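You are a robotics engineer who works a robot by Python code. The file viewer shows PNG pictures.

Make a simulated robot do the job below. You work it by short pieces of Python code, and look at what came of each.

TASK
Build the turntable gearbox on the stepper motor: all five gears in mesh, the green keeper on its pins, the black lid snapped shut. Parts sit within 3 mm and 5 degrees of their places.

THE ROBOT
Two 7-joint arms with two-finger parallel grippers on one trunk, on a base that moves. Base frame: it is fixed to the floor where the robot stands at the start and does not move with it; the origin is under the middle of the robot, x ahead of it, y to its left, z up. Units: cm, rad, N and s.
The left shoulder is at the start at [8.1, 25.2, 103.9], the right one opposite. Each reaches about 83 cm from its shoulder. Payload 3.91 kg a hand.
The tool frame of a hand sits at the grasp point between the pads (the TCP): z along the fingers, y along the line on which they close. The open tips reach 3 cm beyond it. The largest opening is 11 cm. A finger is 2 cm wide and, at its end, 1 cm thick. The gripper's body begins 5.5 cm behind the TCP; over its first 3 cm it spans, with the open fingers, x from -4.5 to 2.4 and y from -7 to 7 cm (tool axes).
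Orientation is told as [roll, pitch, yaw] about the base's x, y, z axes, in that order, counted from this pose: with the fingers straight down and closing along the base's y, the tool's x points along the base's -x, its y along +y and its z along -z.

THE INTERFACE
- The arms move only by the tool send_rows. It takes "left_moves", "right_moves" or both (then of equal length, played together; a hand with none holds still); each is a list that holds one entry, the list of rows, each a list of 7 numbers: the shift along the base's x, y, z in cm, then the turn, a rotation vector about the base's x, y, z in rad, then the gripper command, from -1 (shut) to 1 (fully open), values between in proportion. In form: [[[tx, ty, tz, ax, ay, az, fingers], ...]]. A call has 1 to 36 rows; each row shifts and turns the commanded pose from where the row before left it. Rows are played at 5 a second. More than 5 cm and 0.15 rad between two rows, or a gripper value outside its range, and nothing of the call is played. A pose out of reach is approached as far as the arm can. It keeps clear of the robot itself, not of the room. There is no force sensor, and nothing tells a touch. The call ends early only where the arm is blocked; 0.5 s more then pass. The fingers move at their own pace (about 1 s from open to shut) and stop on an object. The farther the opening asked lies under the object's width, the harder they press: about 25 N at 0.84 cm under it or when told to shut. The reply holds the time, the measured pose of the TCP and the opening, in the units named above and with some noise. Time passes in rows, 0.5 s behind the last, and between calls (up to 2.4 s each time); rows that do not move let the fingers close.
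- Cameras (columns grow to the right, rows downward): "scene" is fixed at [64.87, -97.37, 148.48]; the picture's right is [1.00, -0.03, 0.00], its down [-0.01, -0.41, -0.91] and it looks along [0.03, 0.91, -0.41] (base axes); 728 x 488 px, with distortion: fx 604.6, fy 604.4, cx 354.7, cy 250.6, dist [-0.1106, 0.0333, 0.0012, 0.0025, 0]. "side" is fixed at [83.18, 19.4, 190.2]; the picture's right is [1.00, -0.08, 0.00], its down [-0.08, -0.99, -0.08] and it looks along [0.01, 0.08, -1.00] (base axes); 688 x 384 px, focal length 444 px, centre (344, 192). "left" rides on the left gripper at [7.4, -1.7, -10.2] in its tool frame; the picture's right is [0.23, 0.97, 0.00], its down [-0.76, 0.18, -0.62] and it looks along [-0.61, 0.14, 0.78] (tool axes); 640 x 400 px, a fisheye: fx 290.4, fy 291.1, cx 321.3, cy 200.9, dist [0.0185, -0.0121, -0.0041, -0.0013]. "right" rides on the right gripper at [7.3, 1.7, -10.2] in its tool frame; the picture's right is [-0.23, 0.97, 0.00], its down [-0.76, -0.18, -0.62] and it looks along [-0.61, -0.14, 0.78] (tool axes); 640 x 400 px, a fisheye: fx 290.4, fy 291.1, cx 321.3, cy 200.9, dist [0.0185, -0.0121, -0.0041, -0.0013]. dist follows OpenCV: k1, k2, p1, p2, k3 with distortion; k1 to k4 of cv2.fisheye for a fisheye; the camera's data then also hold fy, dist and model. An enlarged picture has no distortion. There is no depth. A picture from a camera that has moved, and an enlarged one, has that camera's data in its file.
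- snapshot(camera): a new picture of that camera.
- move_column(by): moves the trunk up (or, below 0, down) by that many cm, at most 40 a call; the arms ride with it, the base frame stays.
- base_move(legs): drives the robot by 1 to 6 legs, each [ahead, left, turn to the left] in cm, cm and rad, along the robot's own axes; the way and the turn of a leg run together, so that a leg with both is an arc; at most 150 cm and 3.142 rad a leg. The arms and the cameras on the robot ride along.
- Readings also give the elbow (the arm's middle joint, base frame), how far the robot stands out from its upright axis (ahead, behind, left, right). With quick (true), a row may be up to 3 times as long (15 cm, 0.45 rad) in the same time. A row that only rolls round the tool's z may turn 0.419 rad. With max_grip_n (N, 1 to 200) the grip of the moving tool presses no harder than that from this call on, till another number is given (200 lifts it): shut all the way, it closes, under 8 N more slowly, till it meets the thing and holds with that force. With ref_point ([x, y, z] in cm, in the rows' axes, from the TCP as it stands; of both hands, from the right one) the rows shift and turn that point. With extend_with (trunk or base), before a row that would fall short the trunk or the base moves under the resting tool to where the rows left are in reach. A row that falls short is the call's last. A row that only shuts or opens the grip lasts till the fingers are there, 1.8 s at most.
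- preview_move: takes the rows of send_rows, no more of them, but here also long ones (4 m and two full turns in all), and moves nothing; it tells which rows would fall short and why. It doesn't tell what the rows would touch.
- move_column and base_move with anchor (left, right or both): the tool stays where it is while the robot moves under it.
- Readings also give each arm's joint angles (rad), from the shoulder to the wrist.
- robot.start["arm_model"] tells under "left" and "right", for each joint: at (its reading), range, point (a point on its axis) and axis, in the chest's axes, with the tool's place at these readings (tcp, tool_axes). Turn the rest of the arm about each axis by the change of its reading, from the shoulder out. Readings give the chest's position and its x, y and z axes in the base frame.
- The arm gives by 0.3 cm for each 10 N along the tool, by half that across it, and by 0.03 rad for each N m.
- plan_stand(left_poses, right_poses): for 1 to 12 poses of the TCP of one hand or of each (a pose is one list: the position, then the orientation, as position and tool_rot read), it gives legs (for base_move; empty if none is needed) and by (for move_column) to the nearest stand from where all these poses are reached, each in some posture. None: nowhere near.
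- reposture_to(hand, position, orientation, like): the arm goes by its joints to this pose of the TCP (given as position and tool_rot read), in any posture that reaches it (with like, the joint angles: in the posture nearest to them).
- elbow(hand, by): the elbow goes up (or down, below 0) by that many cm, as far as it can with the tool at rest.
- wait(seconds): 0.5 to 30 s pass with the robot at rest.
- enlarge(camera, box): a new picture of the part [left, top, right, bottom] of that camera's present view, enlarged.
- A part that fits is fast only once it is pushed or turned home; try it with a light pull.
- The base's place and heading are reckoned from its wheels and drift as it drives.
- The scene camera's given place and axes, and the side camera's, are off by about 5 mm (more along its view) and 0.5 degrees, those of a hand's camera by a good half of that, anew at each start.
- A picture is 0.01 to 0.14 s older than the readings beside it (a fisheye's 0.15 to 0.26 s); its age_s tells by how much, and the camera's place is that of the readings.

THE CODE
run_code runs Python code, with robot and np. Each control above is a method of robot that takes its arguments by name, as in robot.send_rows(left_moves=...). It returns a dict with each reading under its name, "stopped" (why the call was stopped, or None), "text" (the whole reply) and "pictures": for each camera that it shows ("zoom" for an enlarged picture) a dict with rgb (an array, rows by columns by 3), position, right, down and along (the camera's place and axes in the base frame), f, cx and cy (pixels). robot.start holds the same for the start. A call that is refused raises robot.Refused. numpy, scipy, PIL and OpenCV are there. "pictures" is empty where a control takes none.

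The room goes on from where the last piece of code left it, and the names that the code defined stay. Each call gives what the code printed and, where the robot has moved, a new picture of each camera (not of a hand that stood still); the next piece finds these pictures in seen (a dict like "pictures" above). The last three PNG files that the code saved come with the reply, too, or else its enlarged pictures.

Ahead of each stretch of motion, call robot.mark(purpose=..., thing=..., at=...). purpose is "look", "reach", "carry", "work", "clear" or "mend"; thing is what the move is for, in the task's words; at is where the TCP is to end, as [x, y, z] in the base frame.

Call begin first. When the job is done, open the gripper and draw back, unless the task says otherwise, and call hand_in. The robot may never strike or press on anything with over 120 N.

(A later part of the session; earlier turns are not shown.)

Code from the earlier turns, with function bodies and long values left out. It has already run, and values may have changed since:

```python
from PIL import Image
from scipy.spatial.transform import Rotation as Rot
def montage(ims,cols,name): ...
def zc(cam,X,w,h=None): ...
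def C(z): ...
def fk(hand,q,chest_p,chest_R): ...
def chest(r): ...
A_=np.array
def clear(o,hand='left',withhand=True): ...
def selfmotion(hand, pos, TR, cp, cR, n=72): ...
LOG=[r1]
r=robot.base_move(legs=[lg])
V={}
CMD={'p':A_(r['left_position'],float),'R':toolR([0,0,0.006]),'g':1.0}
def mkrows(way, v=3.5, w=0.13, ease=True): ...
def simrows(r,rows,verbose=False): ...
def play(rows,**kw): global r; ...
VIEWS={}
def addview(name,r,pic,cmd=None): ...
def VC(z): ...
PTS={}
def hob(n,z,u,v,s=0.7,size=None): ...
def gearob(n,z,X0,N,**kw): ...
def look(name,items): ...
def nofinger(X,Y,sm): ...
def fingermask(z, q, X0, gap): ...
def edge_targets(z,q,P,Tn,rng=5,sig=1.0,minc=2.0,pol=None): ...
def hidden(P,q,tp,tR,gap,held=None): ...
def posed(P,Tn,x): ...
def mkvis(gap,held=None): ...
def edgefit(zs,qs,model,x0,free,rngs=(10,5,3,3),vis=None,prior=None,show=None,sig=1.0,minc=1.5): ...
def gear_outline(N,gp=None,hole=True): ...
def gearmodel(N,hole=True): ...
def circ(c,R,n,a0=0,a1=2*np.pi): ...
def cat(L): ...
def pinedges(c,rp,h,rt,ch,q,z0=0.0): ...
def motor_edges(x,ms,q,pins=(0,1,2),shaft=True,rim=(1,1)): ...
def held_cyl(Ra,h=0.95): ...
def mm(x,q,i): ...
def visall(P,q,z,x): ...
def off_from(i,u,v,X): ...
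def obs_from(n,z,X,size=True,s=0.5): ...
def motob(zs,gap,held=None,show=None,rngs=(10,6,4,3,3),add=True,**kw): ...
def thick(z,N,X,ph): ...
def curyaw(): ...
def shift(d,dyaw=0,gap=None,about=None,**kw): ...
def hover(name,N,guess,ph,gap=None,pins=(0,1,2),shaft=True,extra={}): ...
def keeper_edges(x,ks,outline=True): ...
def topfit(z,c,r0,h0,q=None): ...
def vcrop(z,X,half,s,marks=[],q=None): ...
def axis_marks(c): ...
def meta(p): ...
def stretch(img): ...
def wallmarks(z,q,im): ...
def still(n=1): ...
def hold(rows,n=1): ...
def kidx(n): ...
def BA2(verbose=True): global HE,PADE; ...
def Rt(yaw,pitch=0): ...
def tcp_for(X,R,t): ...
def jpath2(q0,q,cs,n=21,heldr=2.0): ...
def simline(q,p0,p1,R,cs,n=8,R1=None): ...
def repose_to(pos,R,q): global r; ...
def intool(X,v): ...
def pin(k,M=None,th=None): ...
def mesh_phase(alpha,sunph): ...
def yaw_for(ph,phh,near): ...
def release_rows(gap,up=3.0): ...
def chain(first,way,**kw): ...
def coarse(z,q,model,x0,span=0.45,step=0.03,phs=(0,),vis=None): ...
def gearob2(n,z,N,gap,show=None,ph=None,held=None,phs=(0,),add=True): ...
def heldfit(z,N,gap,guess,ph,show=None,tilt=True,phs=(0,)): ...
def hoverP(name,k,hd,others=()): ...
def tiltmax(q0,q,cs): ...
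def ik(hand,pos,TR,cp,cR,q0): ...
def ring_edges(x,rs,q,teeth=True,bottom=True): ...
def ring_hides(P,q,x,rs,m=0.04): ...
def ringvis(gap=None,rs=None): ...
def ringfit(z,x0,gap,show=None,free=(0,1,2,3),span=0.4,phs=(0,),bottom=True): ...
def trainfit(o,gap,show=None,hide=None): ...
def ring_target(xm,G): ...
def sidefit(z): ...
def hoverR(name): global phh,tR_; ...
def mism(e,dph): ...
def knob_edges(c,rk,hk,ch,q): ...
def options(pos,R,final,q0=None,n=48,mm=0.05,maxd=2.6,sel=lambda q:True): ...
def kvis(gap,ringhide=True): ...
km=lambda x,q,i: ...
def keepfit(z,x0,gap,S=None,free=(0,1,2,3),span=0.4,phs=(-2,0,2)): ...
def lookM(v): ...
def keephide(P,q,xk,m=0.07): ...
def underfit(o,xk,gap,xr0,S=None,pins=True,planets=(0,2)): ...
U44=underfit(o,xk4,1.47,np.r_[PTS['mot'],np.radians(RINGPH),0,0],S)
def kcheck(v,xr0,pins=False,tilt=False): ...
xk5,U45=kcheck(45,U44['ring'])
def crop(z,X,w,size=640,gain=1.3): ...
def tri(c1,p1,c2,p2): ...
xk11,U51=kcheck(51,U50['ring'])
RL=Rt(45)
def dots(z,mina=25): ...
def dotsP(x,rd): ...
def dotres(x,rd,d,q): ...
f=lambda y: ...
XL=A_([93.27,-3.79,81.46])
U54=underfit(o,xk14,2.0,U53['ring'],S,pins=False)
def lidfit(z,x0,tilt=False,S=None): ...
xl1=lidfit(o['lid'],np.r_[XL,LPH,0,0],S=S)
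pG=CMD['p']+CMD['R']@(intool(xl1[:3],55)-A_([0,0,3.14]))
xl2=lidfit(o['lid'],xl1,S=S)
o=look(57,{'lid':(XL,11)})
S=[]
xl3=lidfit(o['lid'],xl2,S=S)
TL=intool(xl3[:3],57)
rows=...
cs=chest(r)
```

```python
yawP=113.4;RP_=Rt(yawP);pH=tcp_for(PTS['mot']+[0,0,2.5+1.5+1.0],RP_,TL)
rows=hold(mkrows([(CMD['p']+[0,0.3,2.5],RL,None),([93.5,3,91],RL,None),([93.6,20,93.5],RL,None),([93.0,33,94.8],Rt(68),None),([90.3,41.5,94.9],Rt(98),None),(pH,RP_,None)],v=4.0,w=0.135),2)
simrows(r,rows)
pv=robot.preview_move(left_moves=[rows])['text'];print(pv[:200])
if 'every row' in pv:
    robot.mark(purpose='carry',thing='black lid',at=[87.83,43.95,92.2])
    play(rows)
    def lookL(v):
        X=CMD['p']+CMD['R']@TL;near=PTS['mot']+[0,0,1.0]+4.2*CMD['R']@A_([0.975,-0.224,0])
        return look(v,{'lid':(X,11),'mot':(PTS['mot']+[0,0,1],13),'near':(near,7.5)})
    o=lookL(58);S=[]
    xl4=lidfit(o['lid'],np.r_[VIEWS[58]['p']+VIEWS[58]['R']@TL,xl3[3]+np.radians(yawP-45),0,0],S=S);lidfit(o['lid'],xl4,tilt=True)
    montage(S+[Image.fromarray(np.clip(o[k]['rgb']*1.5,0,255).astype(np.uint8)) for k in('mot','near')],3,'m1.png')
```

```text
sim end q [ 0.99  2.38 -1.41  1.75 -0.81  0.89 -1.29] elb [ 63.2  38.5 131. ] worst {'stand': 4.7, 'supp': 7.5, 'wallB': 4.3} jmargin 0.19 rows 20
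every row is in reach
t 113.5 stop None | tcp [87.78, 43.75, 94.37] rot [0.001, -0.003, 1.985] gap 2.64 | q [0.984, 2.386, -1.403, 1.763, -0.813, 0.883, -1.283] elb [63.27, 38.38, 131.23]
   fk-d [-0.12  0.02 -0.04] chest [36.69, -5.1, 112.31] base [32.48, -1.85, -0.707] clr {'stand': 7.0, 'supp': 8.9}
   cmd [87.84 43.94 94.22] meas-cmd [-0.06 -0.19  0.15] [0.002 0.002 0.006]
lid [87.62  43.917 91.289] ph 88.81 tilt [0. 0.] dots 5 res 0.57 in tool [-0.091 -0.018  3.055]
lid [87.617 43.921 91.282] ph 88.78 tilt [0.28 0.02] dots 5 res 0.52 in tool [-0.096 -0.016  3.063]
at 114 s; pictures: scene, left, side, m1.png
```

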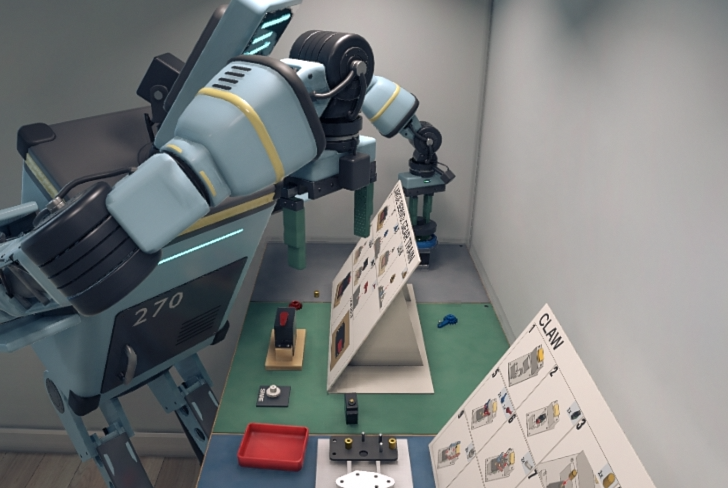

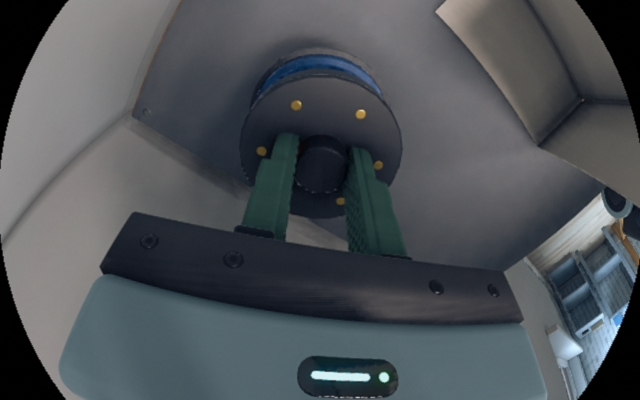

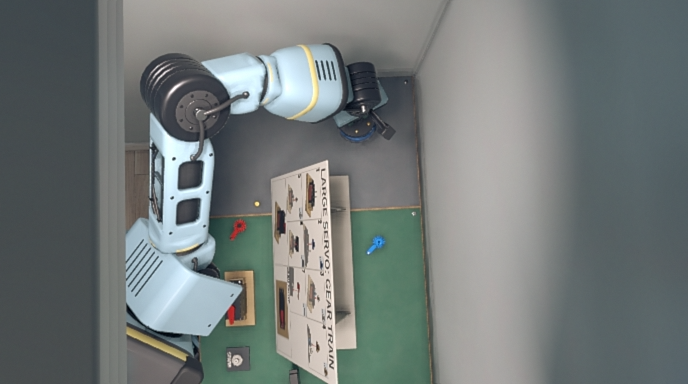

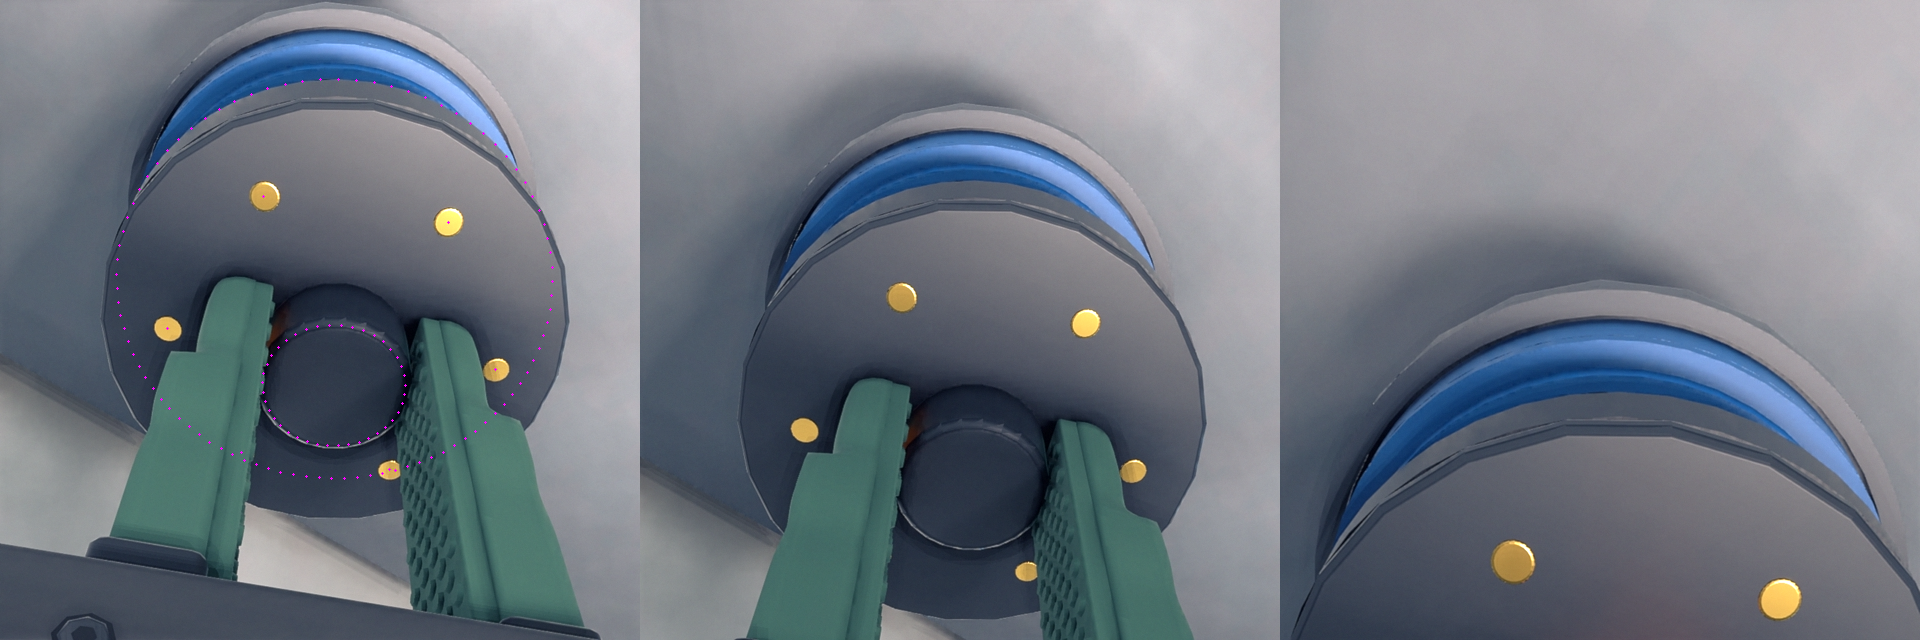

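```python
def lidhide(P,q,xl,m=0.05):
    h=np.zeros(len(P),bool)
    for zz in (xl[2]-0.1,xl[2]-0.5,xl[2]-1.0,xl[2]-1.52):
        t=(zz-q['position'][2])/(P[:,2]-q['position'][2]);Q=q['position'][:2]+(P[:,:2]-q['position'][:2])*t[:,None]
        h|=(np.linalg.norm(Q-xl[:2],axis=1)<4.46+m)&(t<1)
    return h
def arcmodel(which,half=1.05):
    def mdl(x,q,i):
        d=q['position'][:2]-PTS['mot'][:2];az=np.arctan2(d[1],d[0]);L=[]
        for R_,h in which: L.append(circ(x[:3]+[0,0,h],R_,100,az-half,az+half))
        return cat(L)
    return mdl
ED={'rimO':(4.858,0.199),'rimI':(4.539,0.199),'step':(4.46,1.405)}
def arcfit(z,x0,xl,S=None,names=('rimO','rimI','step'),free=(0,1),rngs=(8,5,3,3),half=1.05):
    q=VC(z);vs=(lambda P,q,z,x:~lidhide(P,q,xl)) if xl is not None else None
    mdl=arcmodel([ED[n] for n in names],half)
    x,inf=edgefit([z],[q],mdl,np.r_[x0[:3],0],list(free),vis=vs,show=S,rngs=rngs,minc=0.8)
    return x[:3],inf
S=[]
for v,U in((54,U54),(44,U44),(51,U51),(45,U45)):
    z=V['mot',v];print('view',v)
    for names in (('rimO',),('rimI',),('step',),('rimO','rimI','step')):
        x,inf=arcfit(z,U['ring'],None,S if len(names)==3 and v==54 else None,names,rngs=(3,3,3),half=0.9);print('  ',names,(x-U['ring'][:3]),inf['n'],inf['med'])
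z=o['near'];q=VC(z)
x0=coarse(z,q,arcmodel(list(ED.values())),np.r_[PTS['mot'],0],span=0.36,step=0.02,vis=lambda P,q,z,x:~lidhide(P,q,xl4,0.2));print(x0)
for names in (('rimO',),('rimI',),('step',),('rimO','rimI','step')):
    x,inf=arcfit(z,x0,xl4,S if len(names)==3 else None,names,rngs=(4,3,3));print('  ',names,x,'ring - lid',x-xl4[:3],inf['n'],inf['med'])
x,inf=arcfit(z,x0,xl4,None,free=(0,1,2),rngs=(4,3,3));print('z free',x,x-xl4[:3],inf)
montage([s_.resize((960,960),Image.BICUBIC) for s_ in S],2,'m1.png')
```

```text
view 54
   ('rimO',) [0.006 0.    0.   ] 92 0.2
   ('rimI',) [0.002 0.004 0.   ] 98 0.3
   ('step',) [0.008 0.004 0.   ] 100 0.29
   ('rimO', 'rimI', 'step') [0.004 0.002 0.   ] 292 0.24
view 44
   ('rimO',) [ 0.031 -0.005  0.   ] 92 0.2
   ('rimI',) [ 0.025 -0.005  0.   ] 76 0.14
   ('step',) [0.01  0.007 0.   ] 98 0.25
   ('rimO', 'rimI', 'step') [ 0.024 -0.004  0.   ] 275 0.38
view 51
   ('rimO',) [ 0.03  -0.002  0.   ] 95 0.21
   ('rimI',) [0.025 0.001 0.   ] 97 0.21
   ('step',) [0.009 0.005 0.   ] 99 0.23
   ('rimO', 'rimI', 'step') [0.022 0.001 0.   ] 297 0.43
view 45
   ('rimO',) [ 0.031 -0.002  0.   ] 98 0.18
   ('rimI',) [0.024 0.001 0.   ] 100 0.2
   ('step',) [0.006 0.004 0.   ] 98 0.3
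   ('rimO', 'rimI', 'step') [0.022 0.    0.   ] 298 0.4
[87.76 43.84 86.15  0.  ]
   ('rimO',) [87.765 43.846 86.15 ] ring - lid [ 0.145 -0.071 -5.139] 97 0.19
   ('rimI',) [87.764 43.847 86.15 ] ring - lid [ 0.144 -0.07  -5.139] 77 0.2
   ('step',) [87.763 43.851 86.15 ] ring - lid [ 0.143 -0.066 -5.139] 95 0.31
   ('rimO', 'rimI', 'step') [87.763 43.848 86.15 ] ring - lid [ 0.143 -0.069 -5.139] 269 0.23
z free [87.764 43.847 86.152] [ 0.144 -0.07  -5.137] {'n': 270, 'med': np.float64(0.24), 'sg': array([0.002, 0.002, 0.016])}
at 114 s; pictures: m1.png
```

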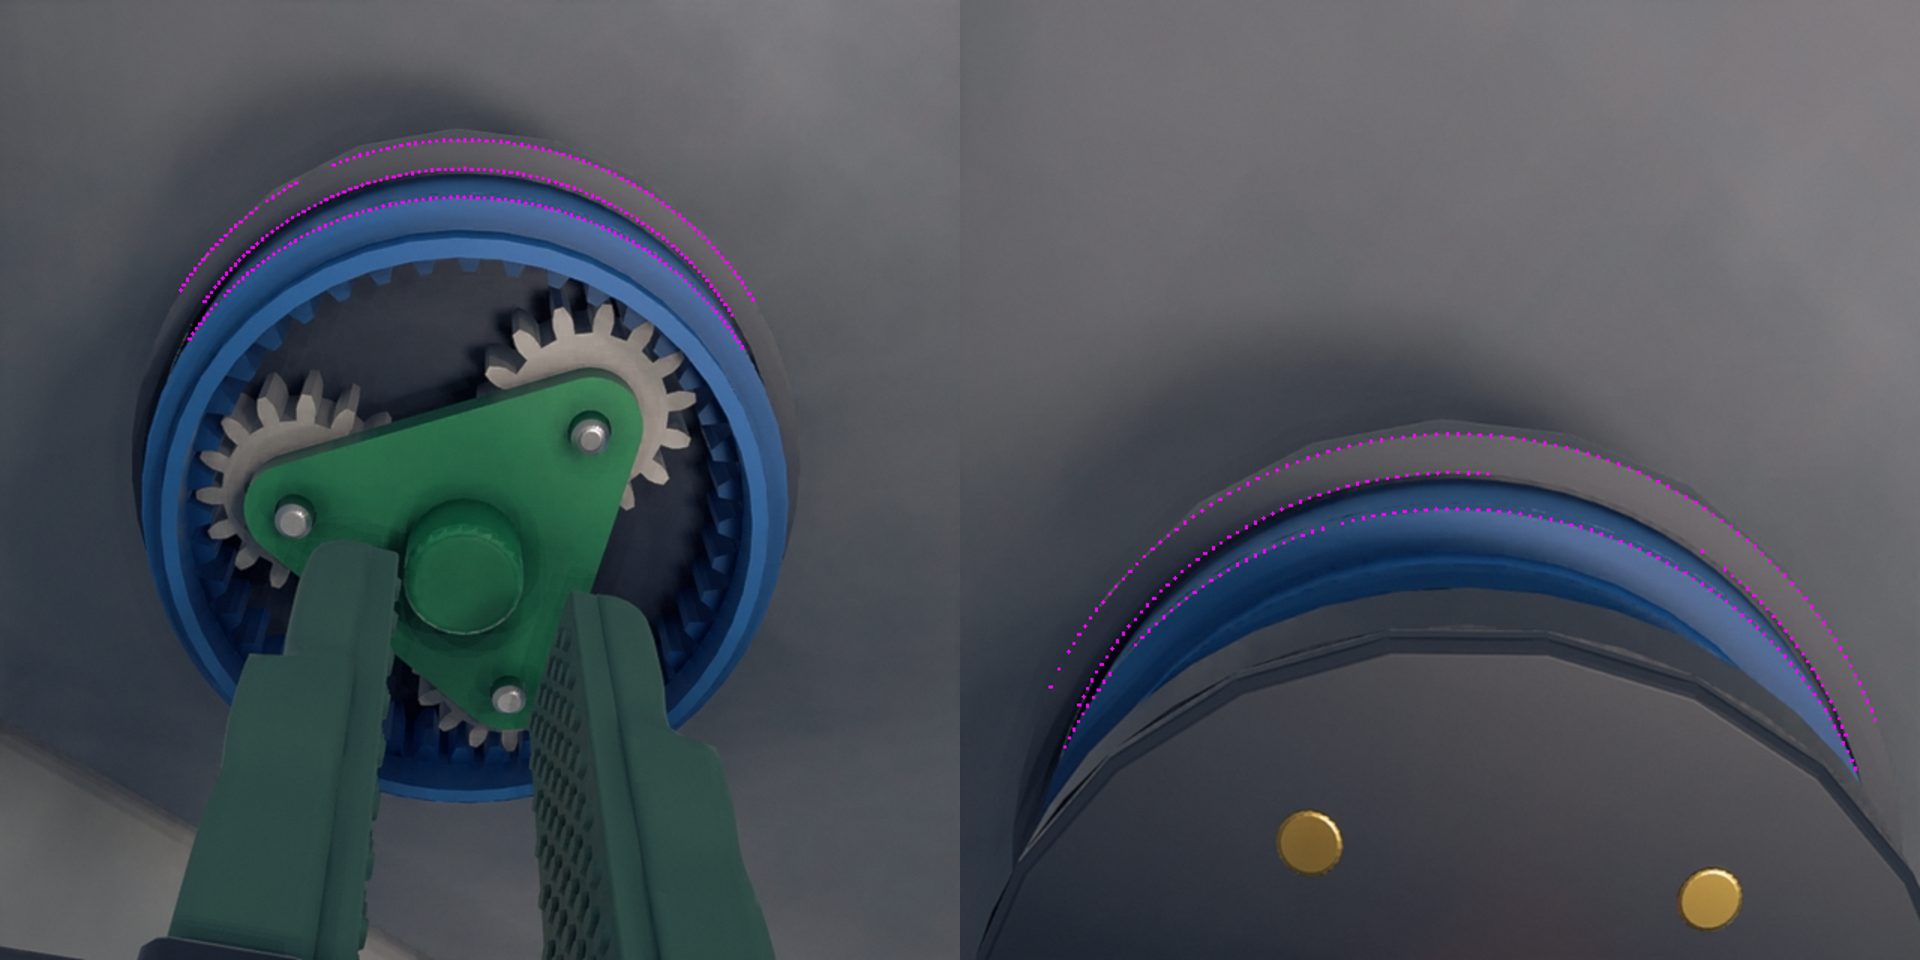

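```python
play(hold(shift([0.143,-0.069,-1.5],v=0.7),2))
def lcheck(v,xprev,xr0,zfix=None):
    o=lookL(v);S=[]
    xl=lidfit(o['lid'],np.r_[VIEWS[v]['p']+VIEWS[v]['R']@TL,xprev[3],0,0],S=S);xt=lidfit(o['lid'],xl,tilt=True)
    z=o['near'];q=VC(z)
    sk=lambda x,q,i:arcmodel([(4.46,-1.5)],0.75)(x,q,i)
    xs,inf=edgefit([z],[q],sk,np.r_[xl[:3],0],[0,1],rngs=(3,3),minc=0.8);print('  skirt arc - dots',xs[:2]-xl[:2],inf['n'],inf['med'])
    x0=coarse(z,q,arcmodel(list(ED.values())),np.r_[xr0[:3],0],span=0.3,step=0.02,vis=lambda P,q,z,x:~lidhide(P,q,xl,0.1))
    x,inf=arcfit(z,x0,xl,S,rngs=(4,3,3));print('  ring',x,'ring - lid',x-xl[:3],inf['n'],inf['med'])
    x2,inf=arcfit(z,x,xl,None,free=(0,1,2),rngs=(3,3));print('  z free',x2,'ring - lid',x2-xl[:3],inf['sg'])
    zs=zc('scene',PTS['mot']+[0,0,1.2],60)
    montage([a.resize((640,640)) for a in S]+[Image.fromarray(np.clip(zs['rgb']*1.5,0,255).astype(np.uint8)).resize((640,426))],3,'m1.png');V['sc',v]=zs
    return xl,x
xl5,xr5=lcheck(59,xl4,A_([87.763,43.848,86.15]))
```

```text
t 114.8 stop None | tcp [87.98, 43.91, 92.57] rot [0.0, -0.003, 1.982] gap 2.64 | q [0.981, 2.349, -1.421, 1.756, -0.826, 0.85, -1.276] elb [63.74, 38.81, 130.49]
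   fk-d [-0.06 -0.18  0.05] chest [36.69, -5.1, 112.31] base [32.49, -1.85, -0.707] clr {'stand': 7.3, 'supp': 8.7}
   cmd [87.98 43.87 92.72] meas-cmd [ 0.    0.04 -0.15] [0.003 0.001 0.003]
lid [87.819 44.026 89.613] ph 88.64 tilt [0. 0.] dots 5 res 0.56 in tool [-0.094 -0.02   3.062]
lid [87.816 44.03  89.605] ph 88.62 tilt [0.28 0.03] dots 5 res 0.51 in tool [-0.099 -0.019  3.069]
  skirt arc - dots [-0.001 -0.009] 100 0.24
  ring [87.773 43.967 86.15 ] ring - lid [-0.046 -0.06  -3.463] 254 0.23
  z free [87.77  43.969 86.131] ring - lid [-0.049 -0.058 -3.481] [0.002 0.002 0.014]
at 115 s; pictures: scene, left, side, m1.png
```

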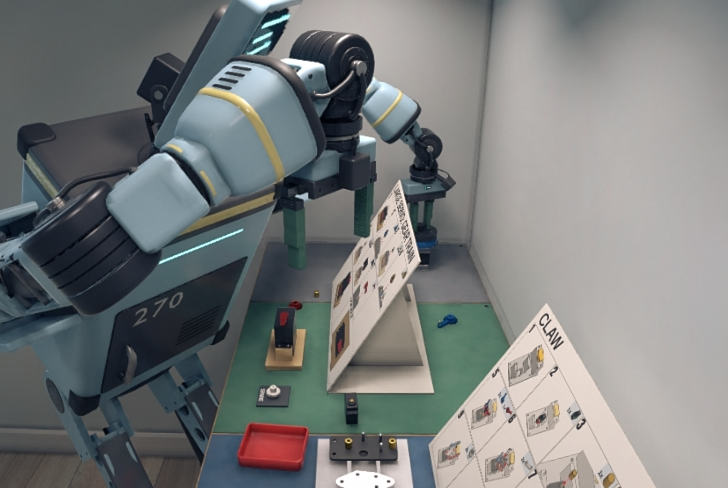

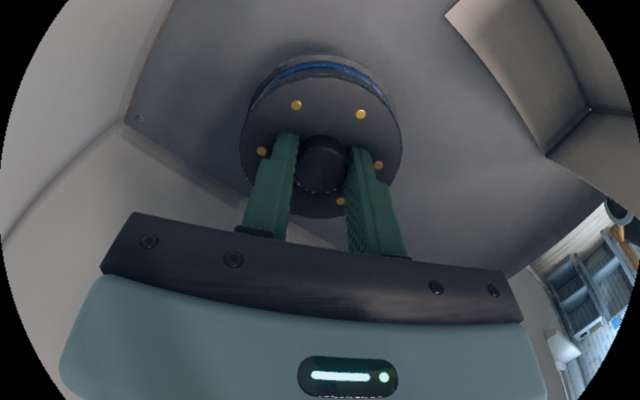

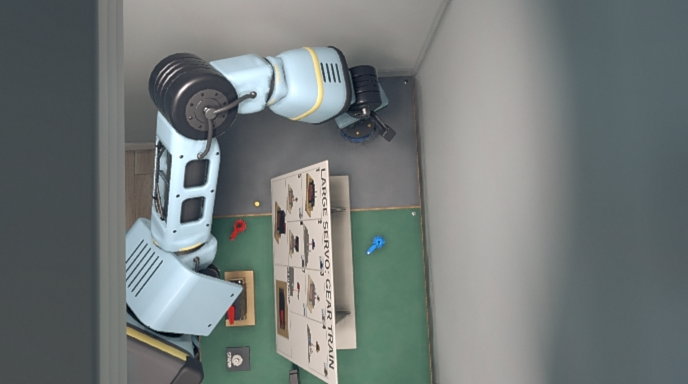

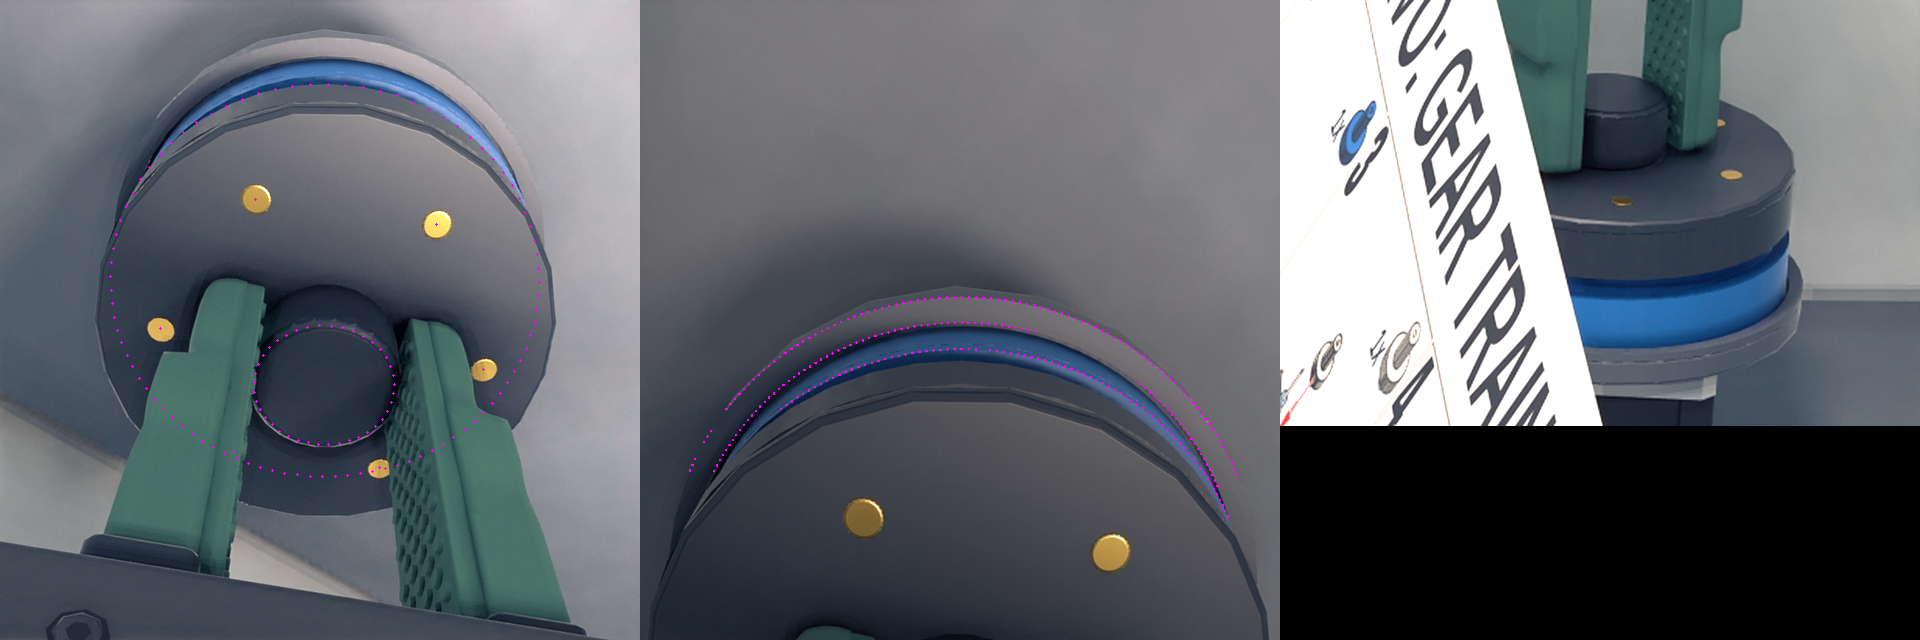

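```python
cs=chest(r);qn=A_(r['left_joint angles']);qn,_,_=ik('left',CMD['p'],CMD['R'],*cs,qn)
for d in ([0.143,-0.069,-1.5],[0,0,-0.3],[-0.047,-0.052,-0.1],[-0.047,-0.052,-0.3],[-0.03,-0.035,-0.3],[-0.047,-0.052,-0.5]):
    q_,_,_=ik('left',CMD['p']+A_(d),CMD['R'],*cs,qn);print(d,((q_-qn)*1000).round(1))
p0=fk('left',qn,*cs)[0]
for j in range(7):
    q_=qn.copy();q_[j]+=0.001;o_=fk('left',q_,*cs);print(j,(o_[0]+o_[1]@TL-p0-CMD['R']@TL).round(3))
```

```text
[0.143, -0.069, -1.5] [ -4.5 -30.5 -16.4  -3.2 -11.3 -32.6   9.9]
[0, 0, -0.3] [-0.4 -5.5 -4.1  0.  -2.3 -6.8  1.5]
[-0.047, -0.052, -0.1] [-0.5 -0.4 -1.4  3.1 -1.2 -3.7  1.8]
[-0.047, -0.052, -0.3] [-0.8 -4.1 -4.1  3.1 -2.7 -8.3  2.8]
[-0.03, -0.035, -0.3] [-0.7 -4.6 -4.1  2.1 -2.6 -7.8  2.4]
[-0.047, -0.052, -0.5] [ -1.1  -7.7  -6.9   3.2  -4.2 -12.9   3.8]
0 [ 0.017 -0.014  0.005]
1 [-0.002  0.03   0.04 ]
2 [ 0.036 -0.026  0.019]
3 [-0.022 -0.036 -0.018]
4 [ 0.002 -0.017  0.   ]
5 [-0.022 -0.003  0.   ]
6 [-0. -0.  0.]
at 115 s; pictures: none, as the robot has not moved
```

```python
def trim_row(dlid,rv):
    R1=Rot.from_rotvec(rv).as_matrix()@CMD['R'];d=A_(dlid)+CMD['R']@TL-R1@TL
    q_,_,_=ik('left',CMD['p']+d,R1,*cs,qn);return list(map(float,np.r_[d,rv,-1])),(q_-qn)*1000
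for rv in ([-0.002,0.001,0],[-0.0025,0.0015,0],[-0.002,0.002,0],[-0.003,0.001,0],[-0.0025,0.001,0]):
    print(rv,trim_row([-0.047,-0.053,-0.3],A_(rv))[1].round(1))
```

```text
[-0.002, 0.001, 0] [ 0.7 -4.9 -4.5  1.1 -1.  -5.5  0.8]
[-0.0025, 0.0015, 0] [ 1.  -5.3 -4.5  0.4 -0.5 -4.5  0.2]
[-0.002, 0.002, 0] [ 0.2 -5.4 -4.1  0.4 -0.8 -4.3  0.7]
[-0.003, 0.001, 0] [ 1.7 -5.2 -5.   0.5 -0.3 -4.7 -0.3]
[-0.0025, 0.001, 0] [ 1.2 -5.1 -4.8  0.8 -0.6 -5.1  0.2]
at 115 s; pictures: none, as the robot has not moved
```

```python
row,dq=trim_row([-0.047,-0.053,-0.3],A_([-0.002,0.0023,0]));print(dq.round(1))
a=list(row);a[2]=-0.1;b=[0,0,row[2]+0.1,0,0,0,-1]
play(hold([a,b],2))
xl6,xr6=lcheck(60,xl5,xr5)
```

```text
[ 0.1 -5.6 -3.9  0.2 -0.8 -4.   0.7]
t 115.7 stop None | tcp [87.93, 43.68, 92.45] rot [0.0, -0.003, 1.982] gap 2.64 | q [0.977, 2.346, -1.422, 1.759, -0.827, 0.843, -1.272] elb [64.05, 38.75, 130.5]
   fk-d [-0.02 -0.03 -0.04] chest [36.69, -5.1, 112.31] base [32.49, -1.85, -0.707] clr {'stand': 7.2, 'supp': 8.6}
   cmd [87.94 43.82 92.42] meas-cmd [-0.01 -0.14  0.03] [ 0.005 -0.001  0.003]
lid [87.82  43.851 89.427] ph 88.61 tilt [0. 0.] dots 5 res 0.58 in tool [-0.094 -0.02   3.056]
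lid [87.816 43.855 89.418] ph 88.61 tilt [0.19 0.11] dots 5 res 0.59 in tool [-0.099 -0.018  3.065]
  skirt arc - dots [ 0.027 -0.009] 99 0.28
  ring [87.684 44.256 86.15 ] ring - lid [-0.135  0.405 -3.277] 92 0.87
  z free [87.624 44.309 85.755] ring - lid [-0.195  0.458 -3.673] [0.006 0.006 0.037]
at 116 s; pictures: scene, side, m1.png
```

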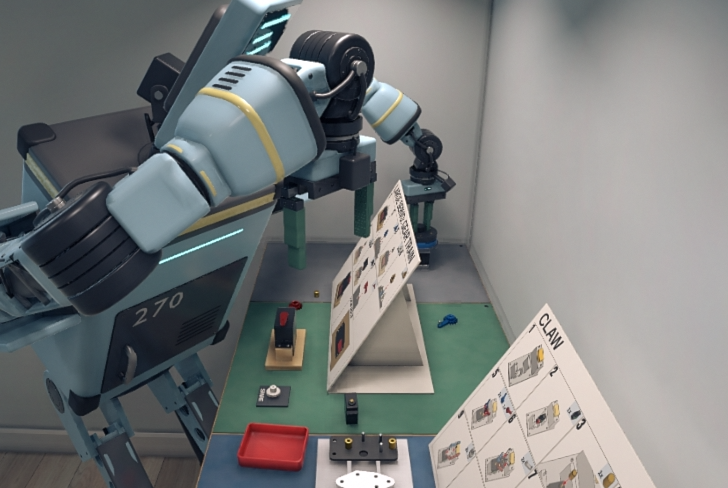

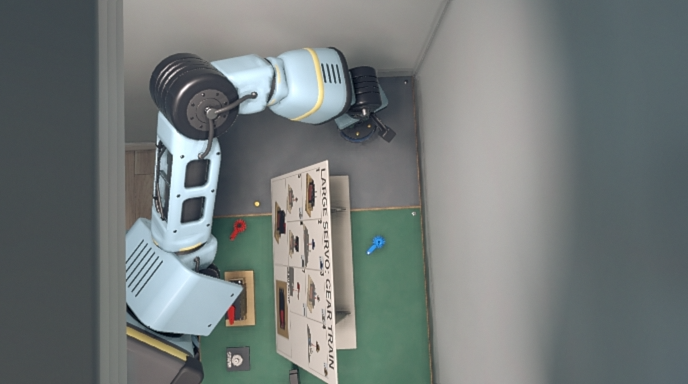

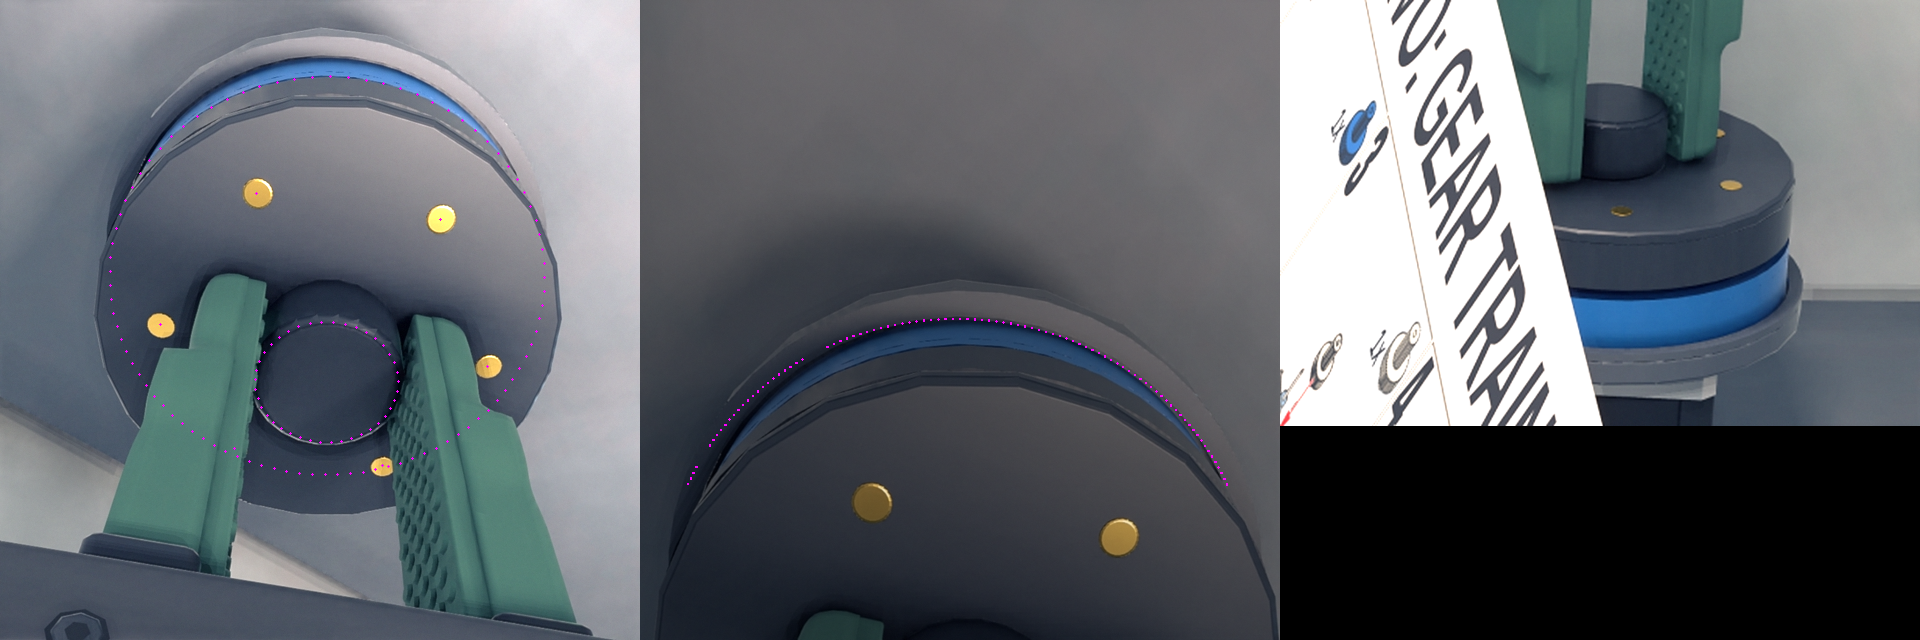

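```python
def ringarc(v,xl,xr0,S=None):
    z=V['near',v];q=VC(z)
    x0=coarse(z,q,arcmodel([ED['rimO'],ED['rimI']]),np.r_[xr0[:3],0],span=0.14,step=0.02,vis=lambda P,q,z,x:~lidhide(P,q,xl,0.02))
    xo,inf=arcfit(z,x0,xl,None,names=('rimO',),rngs=(8,5,3,3));print('  rimO',xo-xl[:3],inf['n'],inf['med'])
    x,inf=arcfit(z,xo,xl,S,rngs=(3,3));print('  ring',x,'ring - lid',x-xl[:3],inf['n'],inf['med'])
    x2,inf=arcfit(z,x,xl,None,free=(0,1,2),rngs=(3,3));print('  z free',x2,'ring - lid',x2-xl[:3],inf['sg'])
    return x
S=[];xr6=ringarc(60,xl6,xr5,S)
def scenefit(z,S=None,l0=None):
    # lid from its dots, ring from tray rim and step, both seen from the side
    q=C(z);d=dots(z,30)
    return q,d
ims=[S[0]]
for v in(59,60):
    z=V['sc',v];im=Image.fromarray(np.clip(z['rgb']*1.8,0,255).astype(np.uint8)).crop((300,160,620,460)).resize((640,600),Image.BICUBIC);ims.append(im)
montage(ims,3,'m1.png')
```

```text
rimO [-0.011  0.059 -3.277] 94 0.14
  ring [87.808 43.91  86.15 ] ring - lid [-0.011  0.059 -3.277] 177 0.14
  z free [87.809 43.91  86.152] ring - lid [-0.011  0.059 -3.275] [0.002 0.002 0.017]
at 116 s; pictures: m1.png
```

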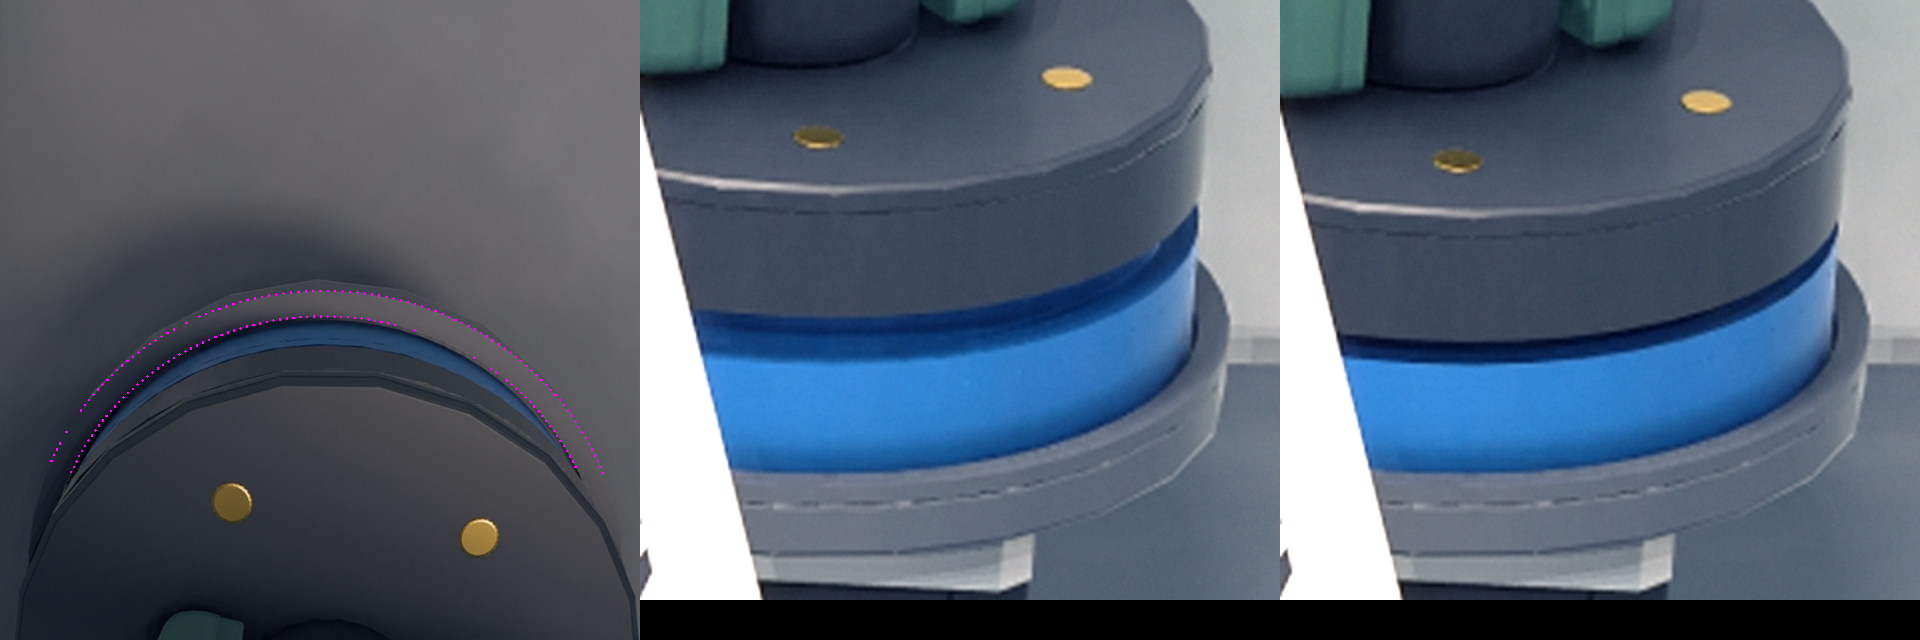

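```python
def lcheck(v,xprev,xr0):
    o=lookL(v);S=[]
    xl=lidfit(o['lid'],np.r_[VIEWS[v]['p']+VIEWS[v]['R']@TL,xprev[3],0,0],S=S);xt=lidfit(o['lid'],xl,tilt=True)
    x=ringarc(v,xl,xr0,S)
    zs=zc('scene',PTS['mot']+[0,0,1.2],60);V['sc',v]=zs
    montage([a.resize((640,640)) for a in S]+[Image.fromarray(np.clip(zs['rgb']*1.8,0,255).astype(np.uint8)).crop((300,160,620,480)).resize((640,640),Image.BICUBIC)],3,'m1.png')
    return xl,x
play(hold([[-0.005,0.045,-0.06,0,0,0,-1],[0,0,-0.1,0,0,0,-1]],2))
xl7,xr7=lcheck(61,xl6,xr6)
```

```text
t 116.6 stop None | tcp [87.91, 43.84, 92.32] rot [0.0, -0.003, 1.982] gap 2.64 | q [0.981, 2.342, -1.426, 1.756, -0.827, 0.84, -1.274] elb [64.31, 38.87, 130.3]
   fk-d [ 0.05 -0.15 -0.07] chest [36.69, -5.1, 112.31] base [32.49, -1.85, -0.707] clr {'stand': 7.4, 'supp': 8.6}
   cmd [87.93 43.87 92.26] meas-cmd [-0.02 -0.03  0.06] [ 0.005 -0.001  0.003]
lid [87.791 43.97  89.266] ph 88.66 tilt [0. 0.] dots 5 res 0.66 in tool [-0.096 -0.019  3.066]
lid [87.789 43.972 89.263] ph 88.61 tilt [ 0.26 -0.08] dots 5 res 0.56 in tool [-0.098 -0.018  3.068]
  rimO [ 0.004 -0.048 -3.116] 97 0.15
  ring [87.795 43.922 86.15 ] ring - lid [ 0.004 -0.048 -3.116] 229 0.22
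  z free [87.798 43.919 86.18 ] ring - lid [ 0.007 -0.052 -3.086] [0.002 0.002 0.016]
at 117 s; pictures: scene, side, m1.png
```

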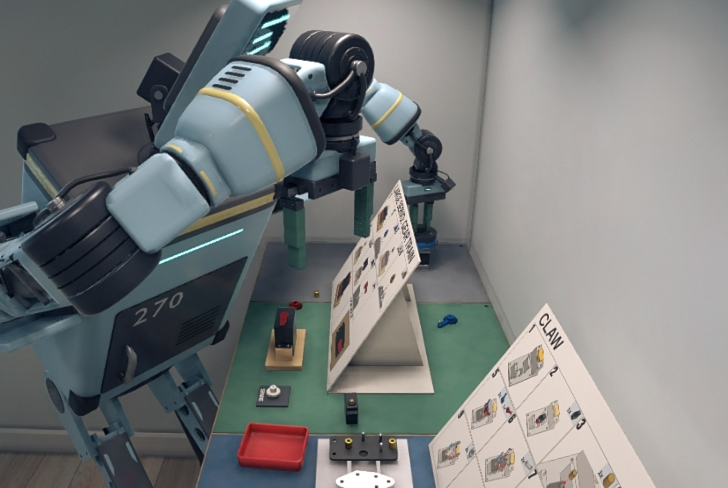

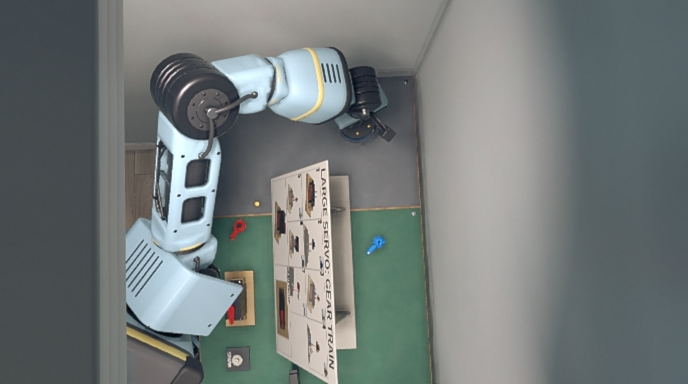

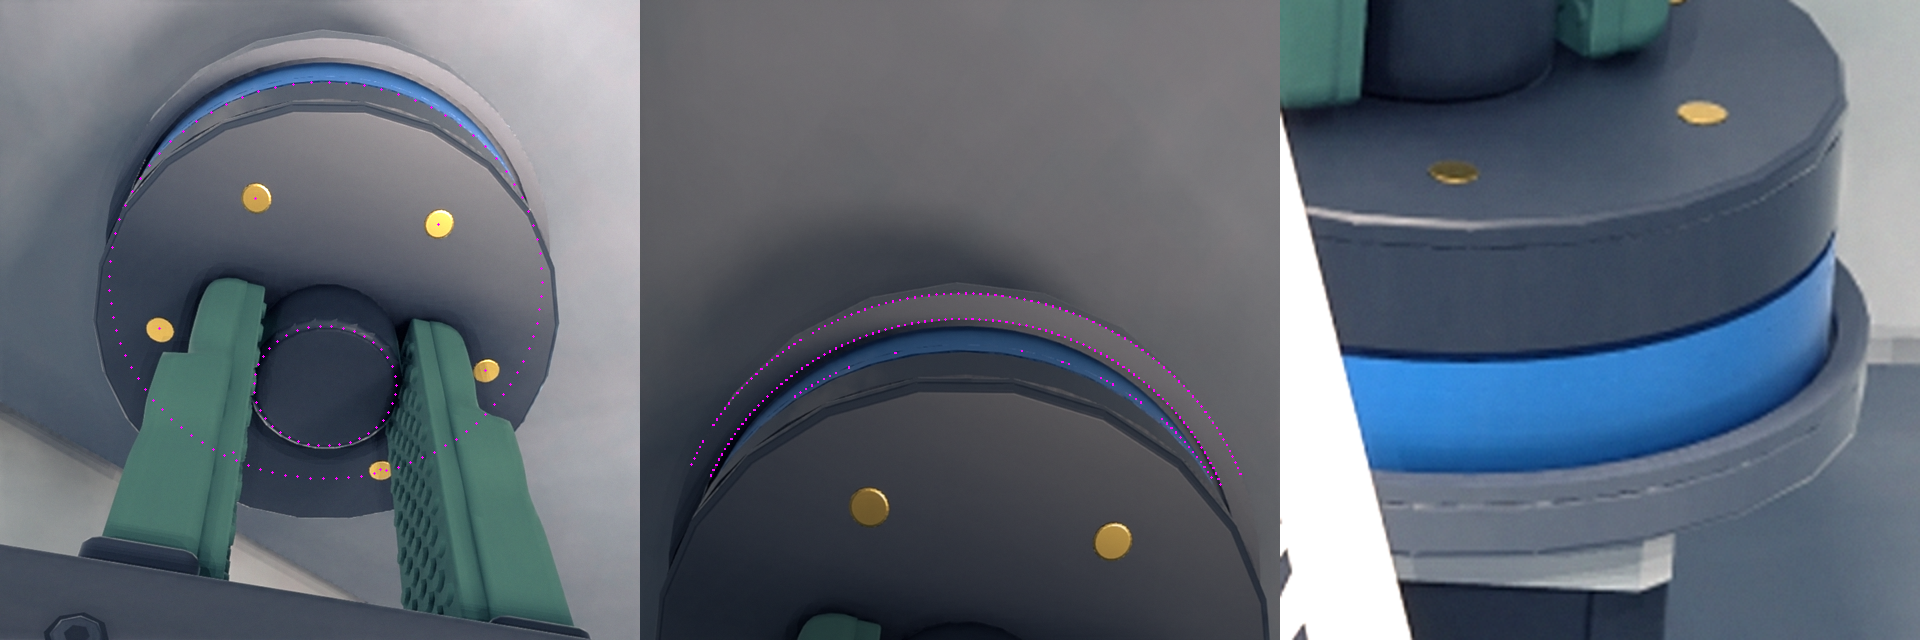

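```python
robot.mark(purpose='work',thing='black lid',at=[87.9,43.85,92.05])
play(hold([[0,-0.01,-0.25,0,0,0,-1],[0,0,-0.3,0,0,0,-1],[0,0,-0.25,0,0,0,-1]],2))
xl8,xr8=lcheck(62,xl7,xr7)
```

```text
t 117.7 stop None | tcp [87.95, 43.86, 92.1] rot [-0.003, -0.003, 1.984] gap 2.64 | q [0.981, 2.337, -1.429, 1.752, -0.827, 0.836, -1.274] elb [64.49, 39.01, 129.92]
   fk-d [-0.03 -0.11  0.22] chest [36.55, -5.14, 112.47] base [32.49, -1.85, -0.707] clr {'stand': 7.4, 'supp': 8.6}
   cmd [87.93 43.86 91.46] meas-cmd [0.02 0.   0.64] [ 0.006 -0.004  0.005]
lid [87.794 44.018 89.111] ph 88.74 tilt [0. 0.] dots 5 res 0.70 in tool [-0.096 -0.017  3.064]
lid [87.796 44.016 89.115] ph 88.71 tilt [ 0.02 -0.13] dots 5 res 0.63 in tool [-0.094 -0.017  3.059]
  rimO [ 0.002 -0.027 -2.961] 96 0.16
  ring [87.796 43.991 86.15 ] ring - lid [ 0.002 -0.026 -2.961] 195 0.19
  z free [87.8   43.988 86.181] ring - lid [ 0.005 -0.03  -2.929] [0.002 0.002 0.017]
at 118 s; pictures: scene, side, m1.png
```

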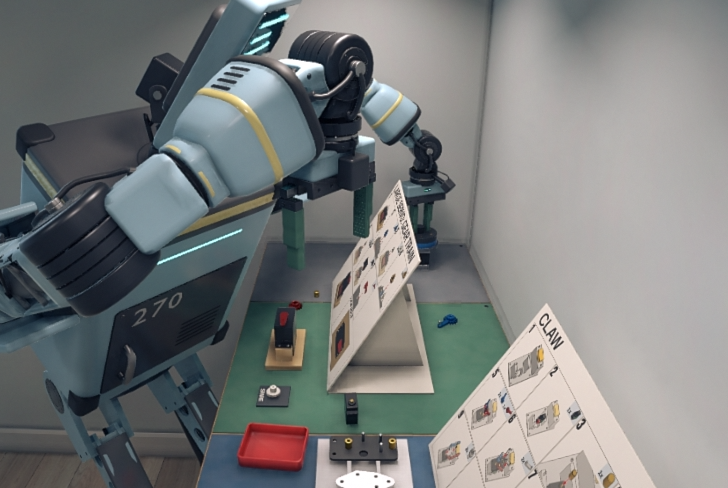

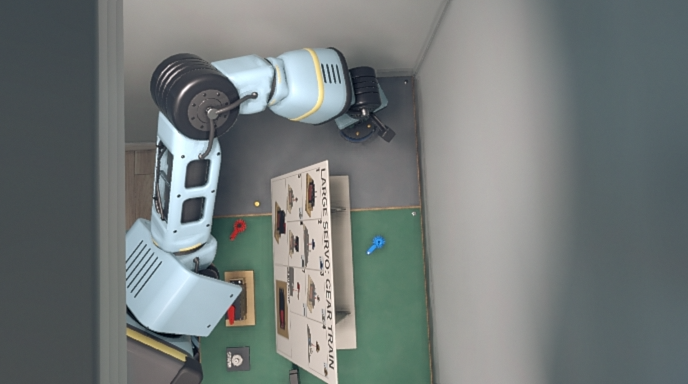

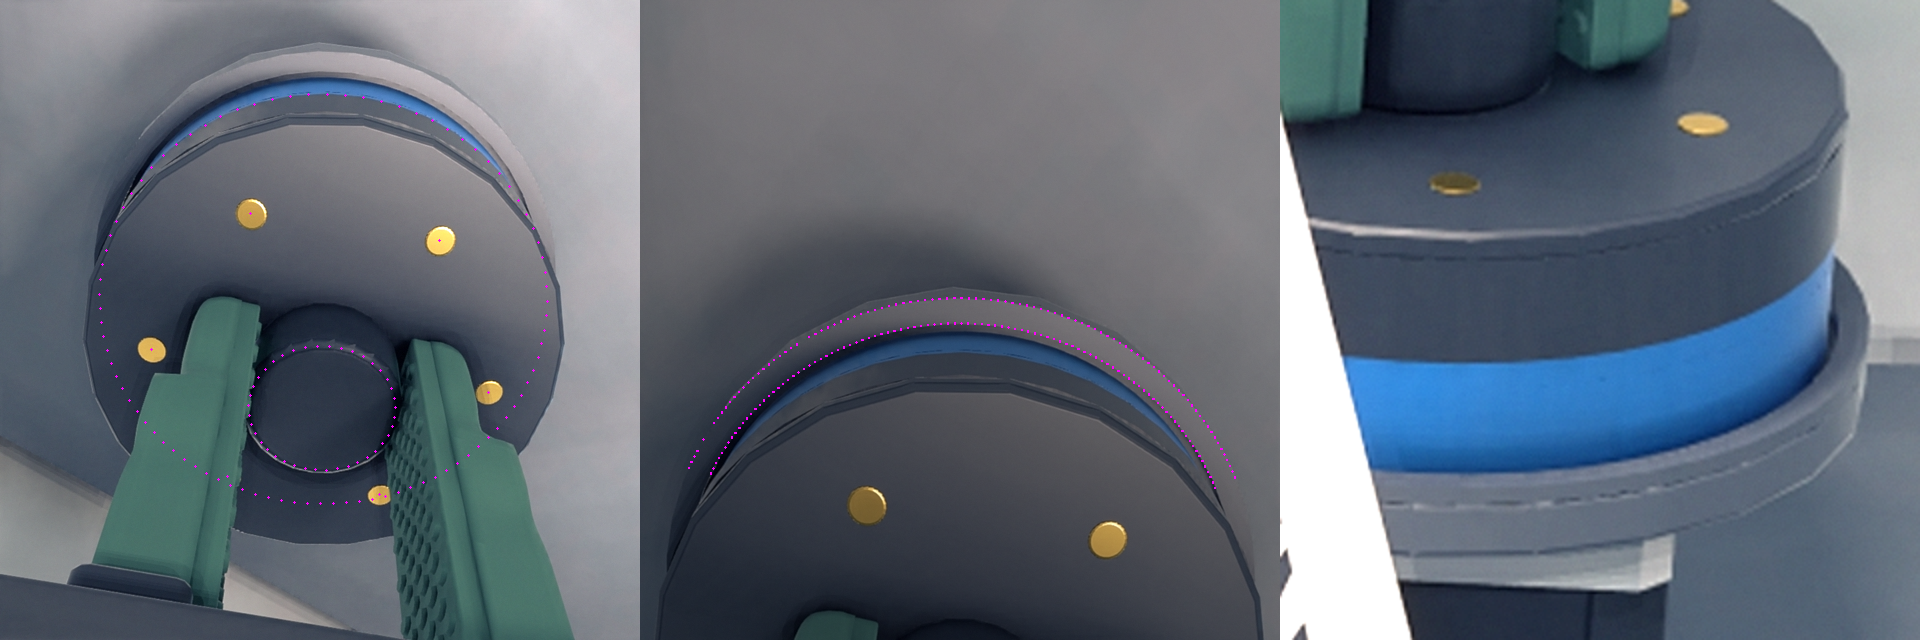

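```python
play(hold([[0,0,-0.3,0,0,0,-1],[0,0,-0.3,0,0,0,-1]],2))
xl9,xr9=lcheck(63,xl8,xr8)
def prof(v,x0=360,x1=420):
    a=V['sc',v]['rgb'].astype(float)[:,x0:x1].mean(1);b=a[:,2]-a[:,0];d=np.gradient(b)
    def sub(k,s): w=np.clip(s*d[k-3:k+4],0,None);return (w*np.arange(k-3,k+4)).sum()/w.sum()
    k1=300+np.argmax(d[300:370]);k2=370+np.argmin(d[370:420]);dd=dots(V['sc',v],30)
    return round(sub(k1,1),2),round(sub(k2,-1),2),[tuple(np.round(p[:2],1)) for p in dd if p[0]>330]
for v in(59,60,61,62,63): print(v,prof(v))
```

```text
t 118.6 stop None | tcp [87.93, 43.85, 92.08] rot [-0.008, -0.002, 1.984] gap 2.64 | q [0.979, 2.337, -1.431, 1.756, -0.831, 0.827, -1.271] elb [64.49, 39.01, 129.92]
   fk-d [-0.06 -0.13  0.16] chest [36.51, -5.19, 112.47] base [32.49, -1.85, -0.707] clr {'stand': 7.3, 'supp': 8.5}
   cmd [87.93 43.86 90.86] meas-cmd [-0.   -0.01  1.22] [ 0.007 -0.009  0.005]
lid [87.818 43.999 89.08 ] ph 88.69 tilt [0. 0.] dots 5 res 0.64 in tool [-0.097 -0.012  3.054]
lid [87.82  43.997 89.084] ph 88.66 tilt [ 0.   -0.13] dots 5 res 0.57 in tool [-0.094 -0.012  3.05 ]
  rimO [ 0.012 -0.033 -2.93 ] 98 0.18
  ring [87.829 43.966 86.15 ] ring - lid [ 0.01  -0.033 -2.93 ] 198 0.18
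  z free [87.829 43.966 86.149] ring - lid [ 0.01  -0.033 -2.93 ] [0.002 0.002 0.017]
59 (np.float64(317.88), np.float64(395.97), [(np.float64(501.1), np.float64(140.7)), (np.float64(512.8), np.float64(199.3)), (np.float64(388.5), np.float64(229.0))])
60 (np.float64(341.22), np.float64(395.95), [(np.float64(512.7), np.float64(211.0)), (np.float64(387.9), np.float64(240.6))])
61 (np.float64(340.47), np.float64(395.89), [(np.float64(510.5), np.float64(216.6)), (np.float64(386.1), np.float64(246.4))])
62 (np.float64(340.94), np.float64(395.93), [(np.float64(510.6), np.float64(222.1)), (np.float64(386.7), np.float64(252.0))])
63 (np.float64(340.9), np.float64(395.91), [(np.float64(498.8), np.float64(163.9)), (np.float64(510.8), np.float64(222.1)), (np.float64(386.5), np.float64(252.0))])
at 119 s; pictures: scene, side, m1.png
```

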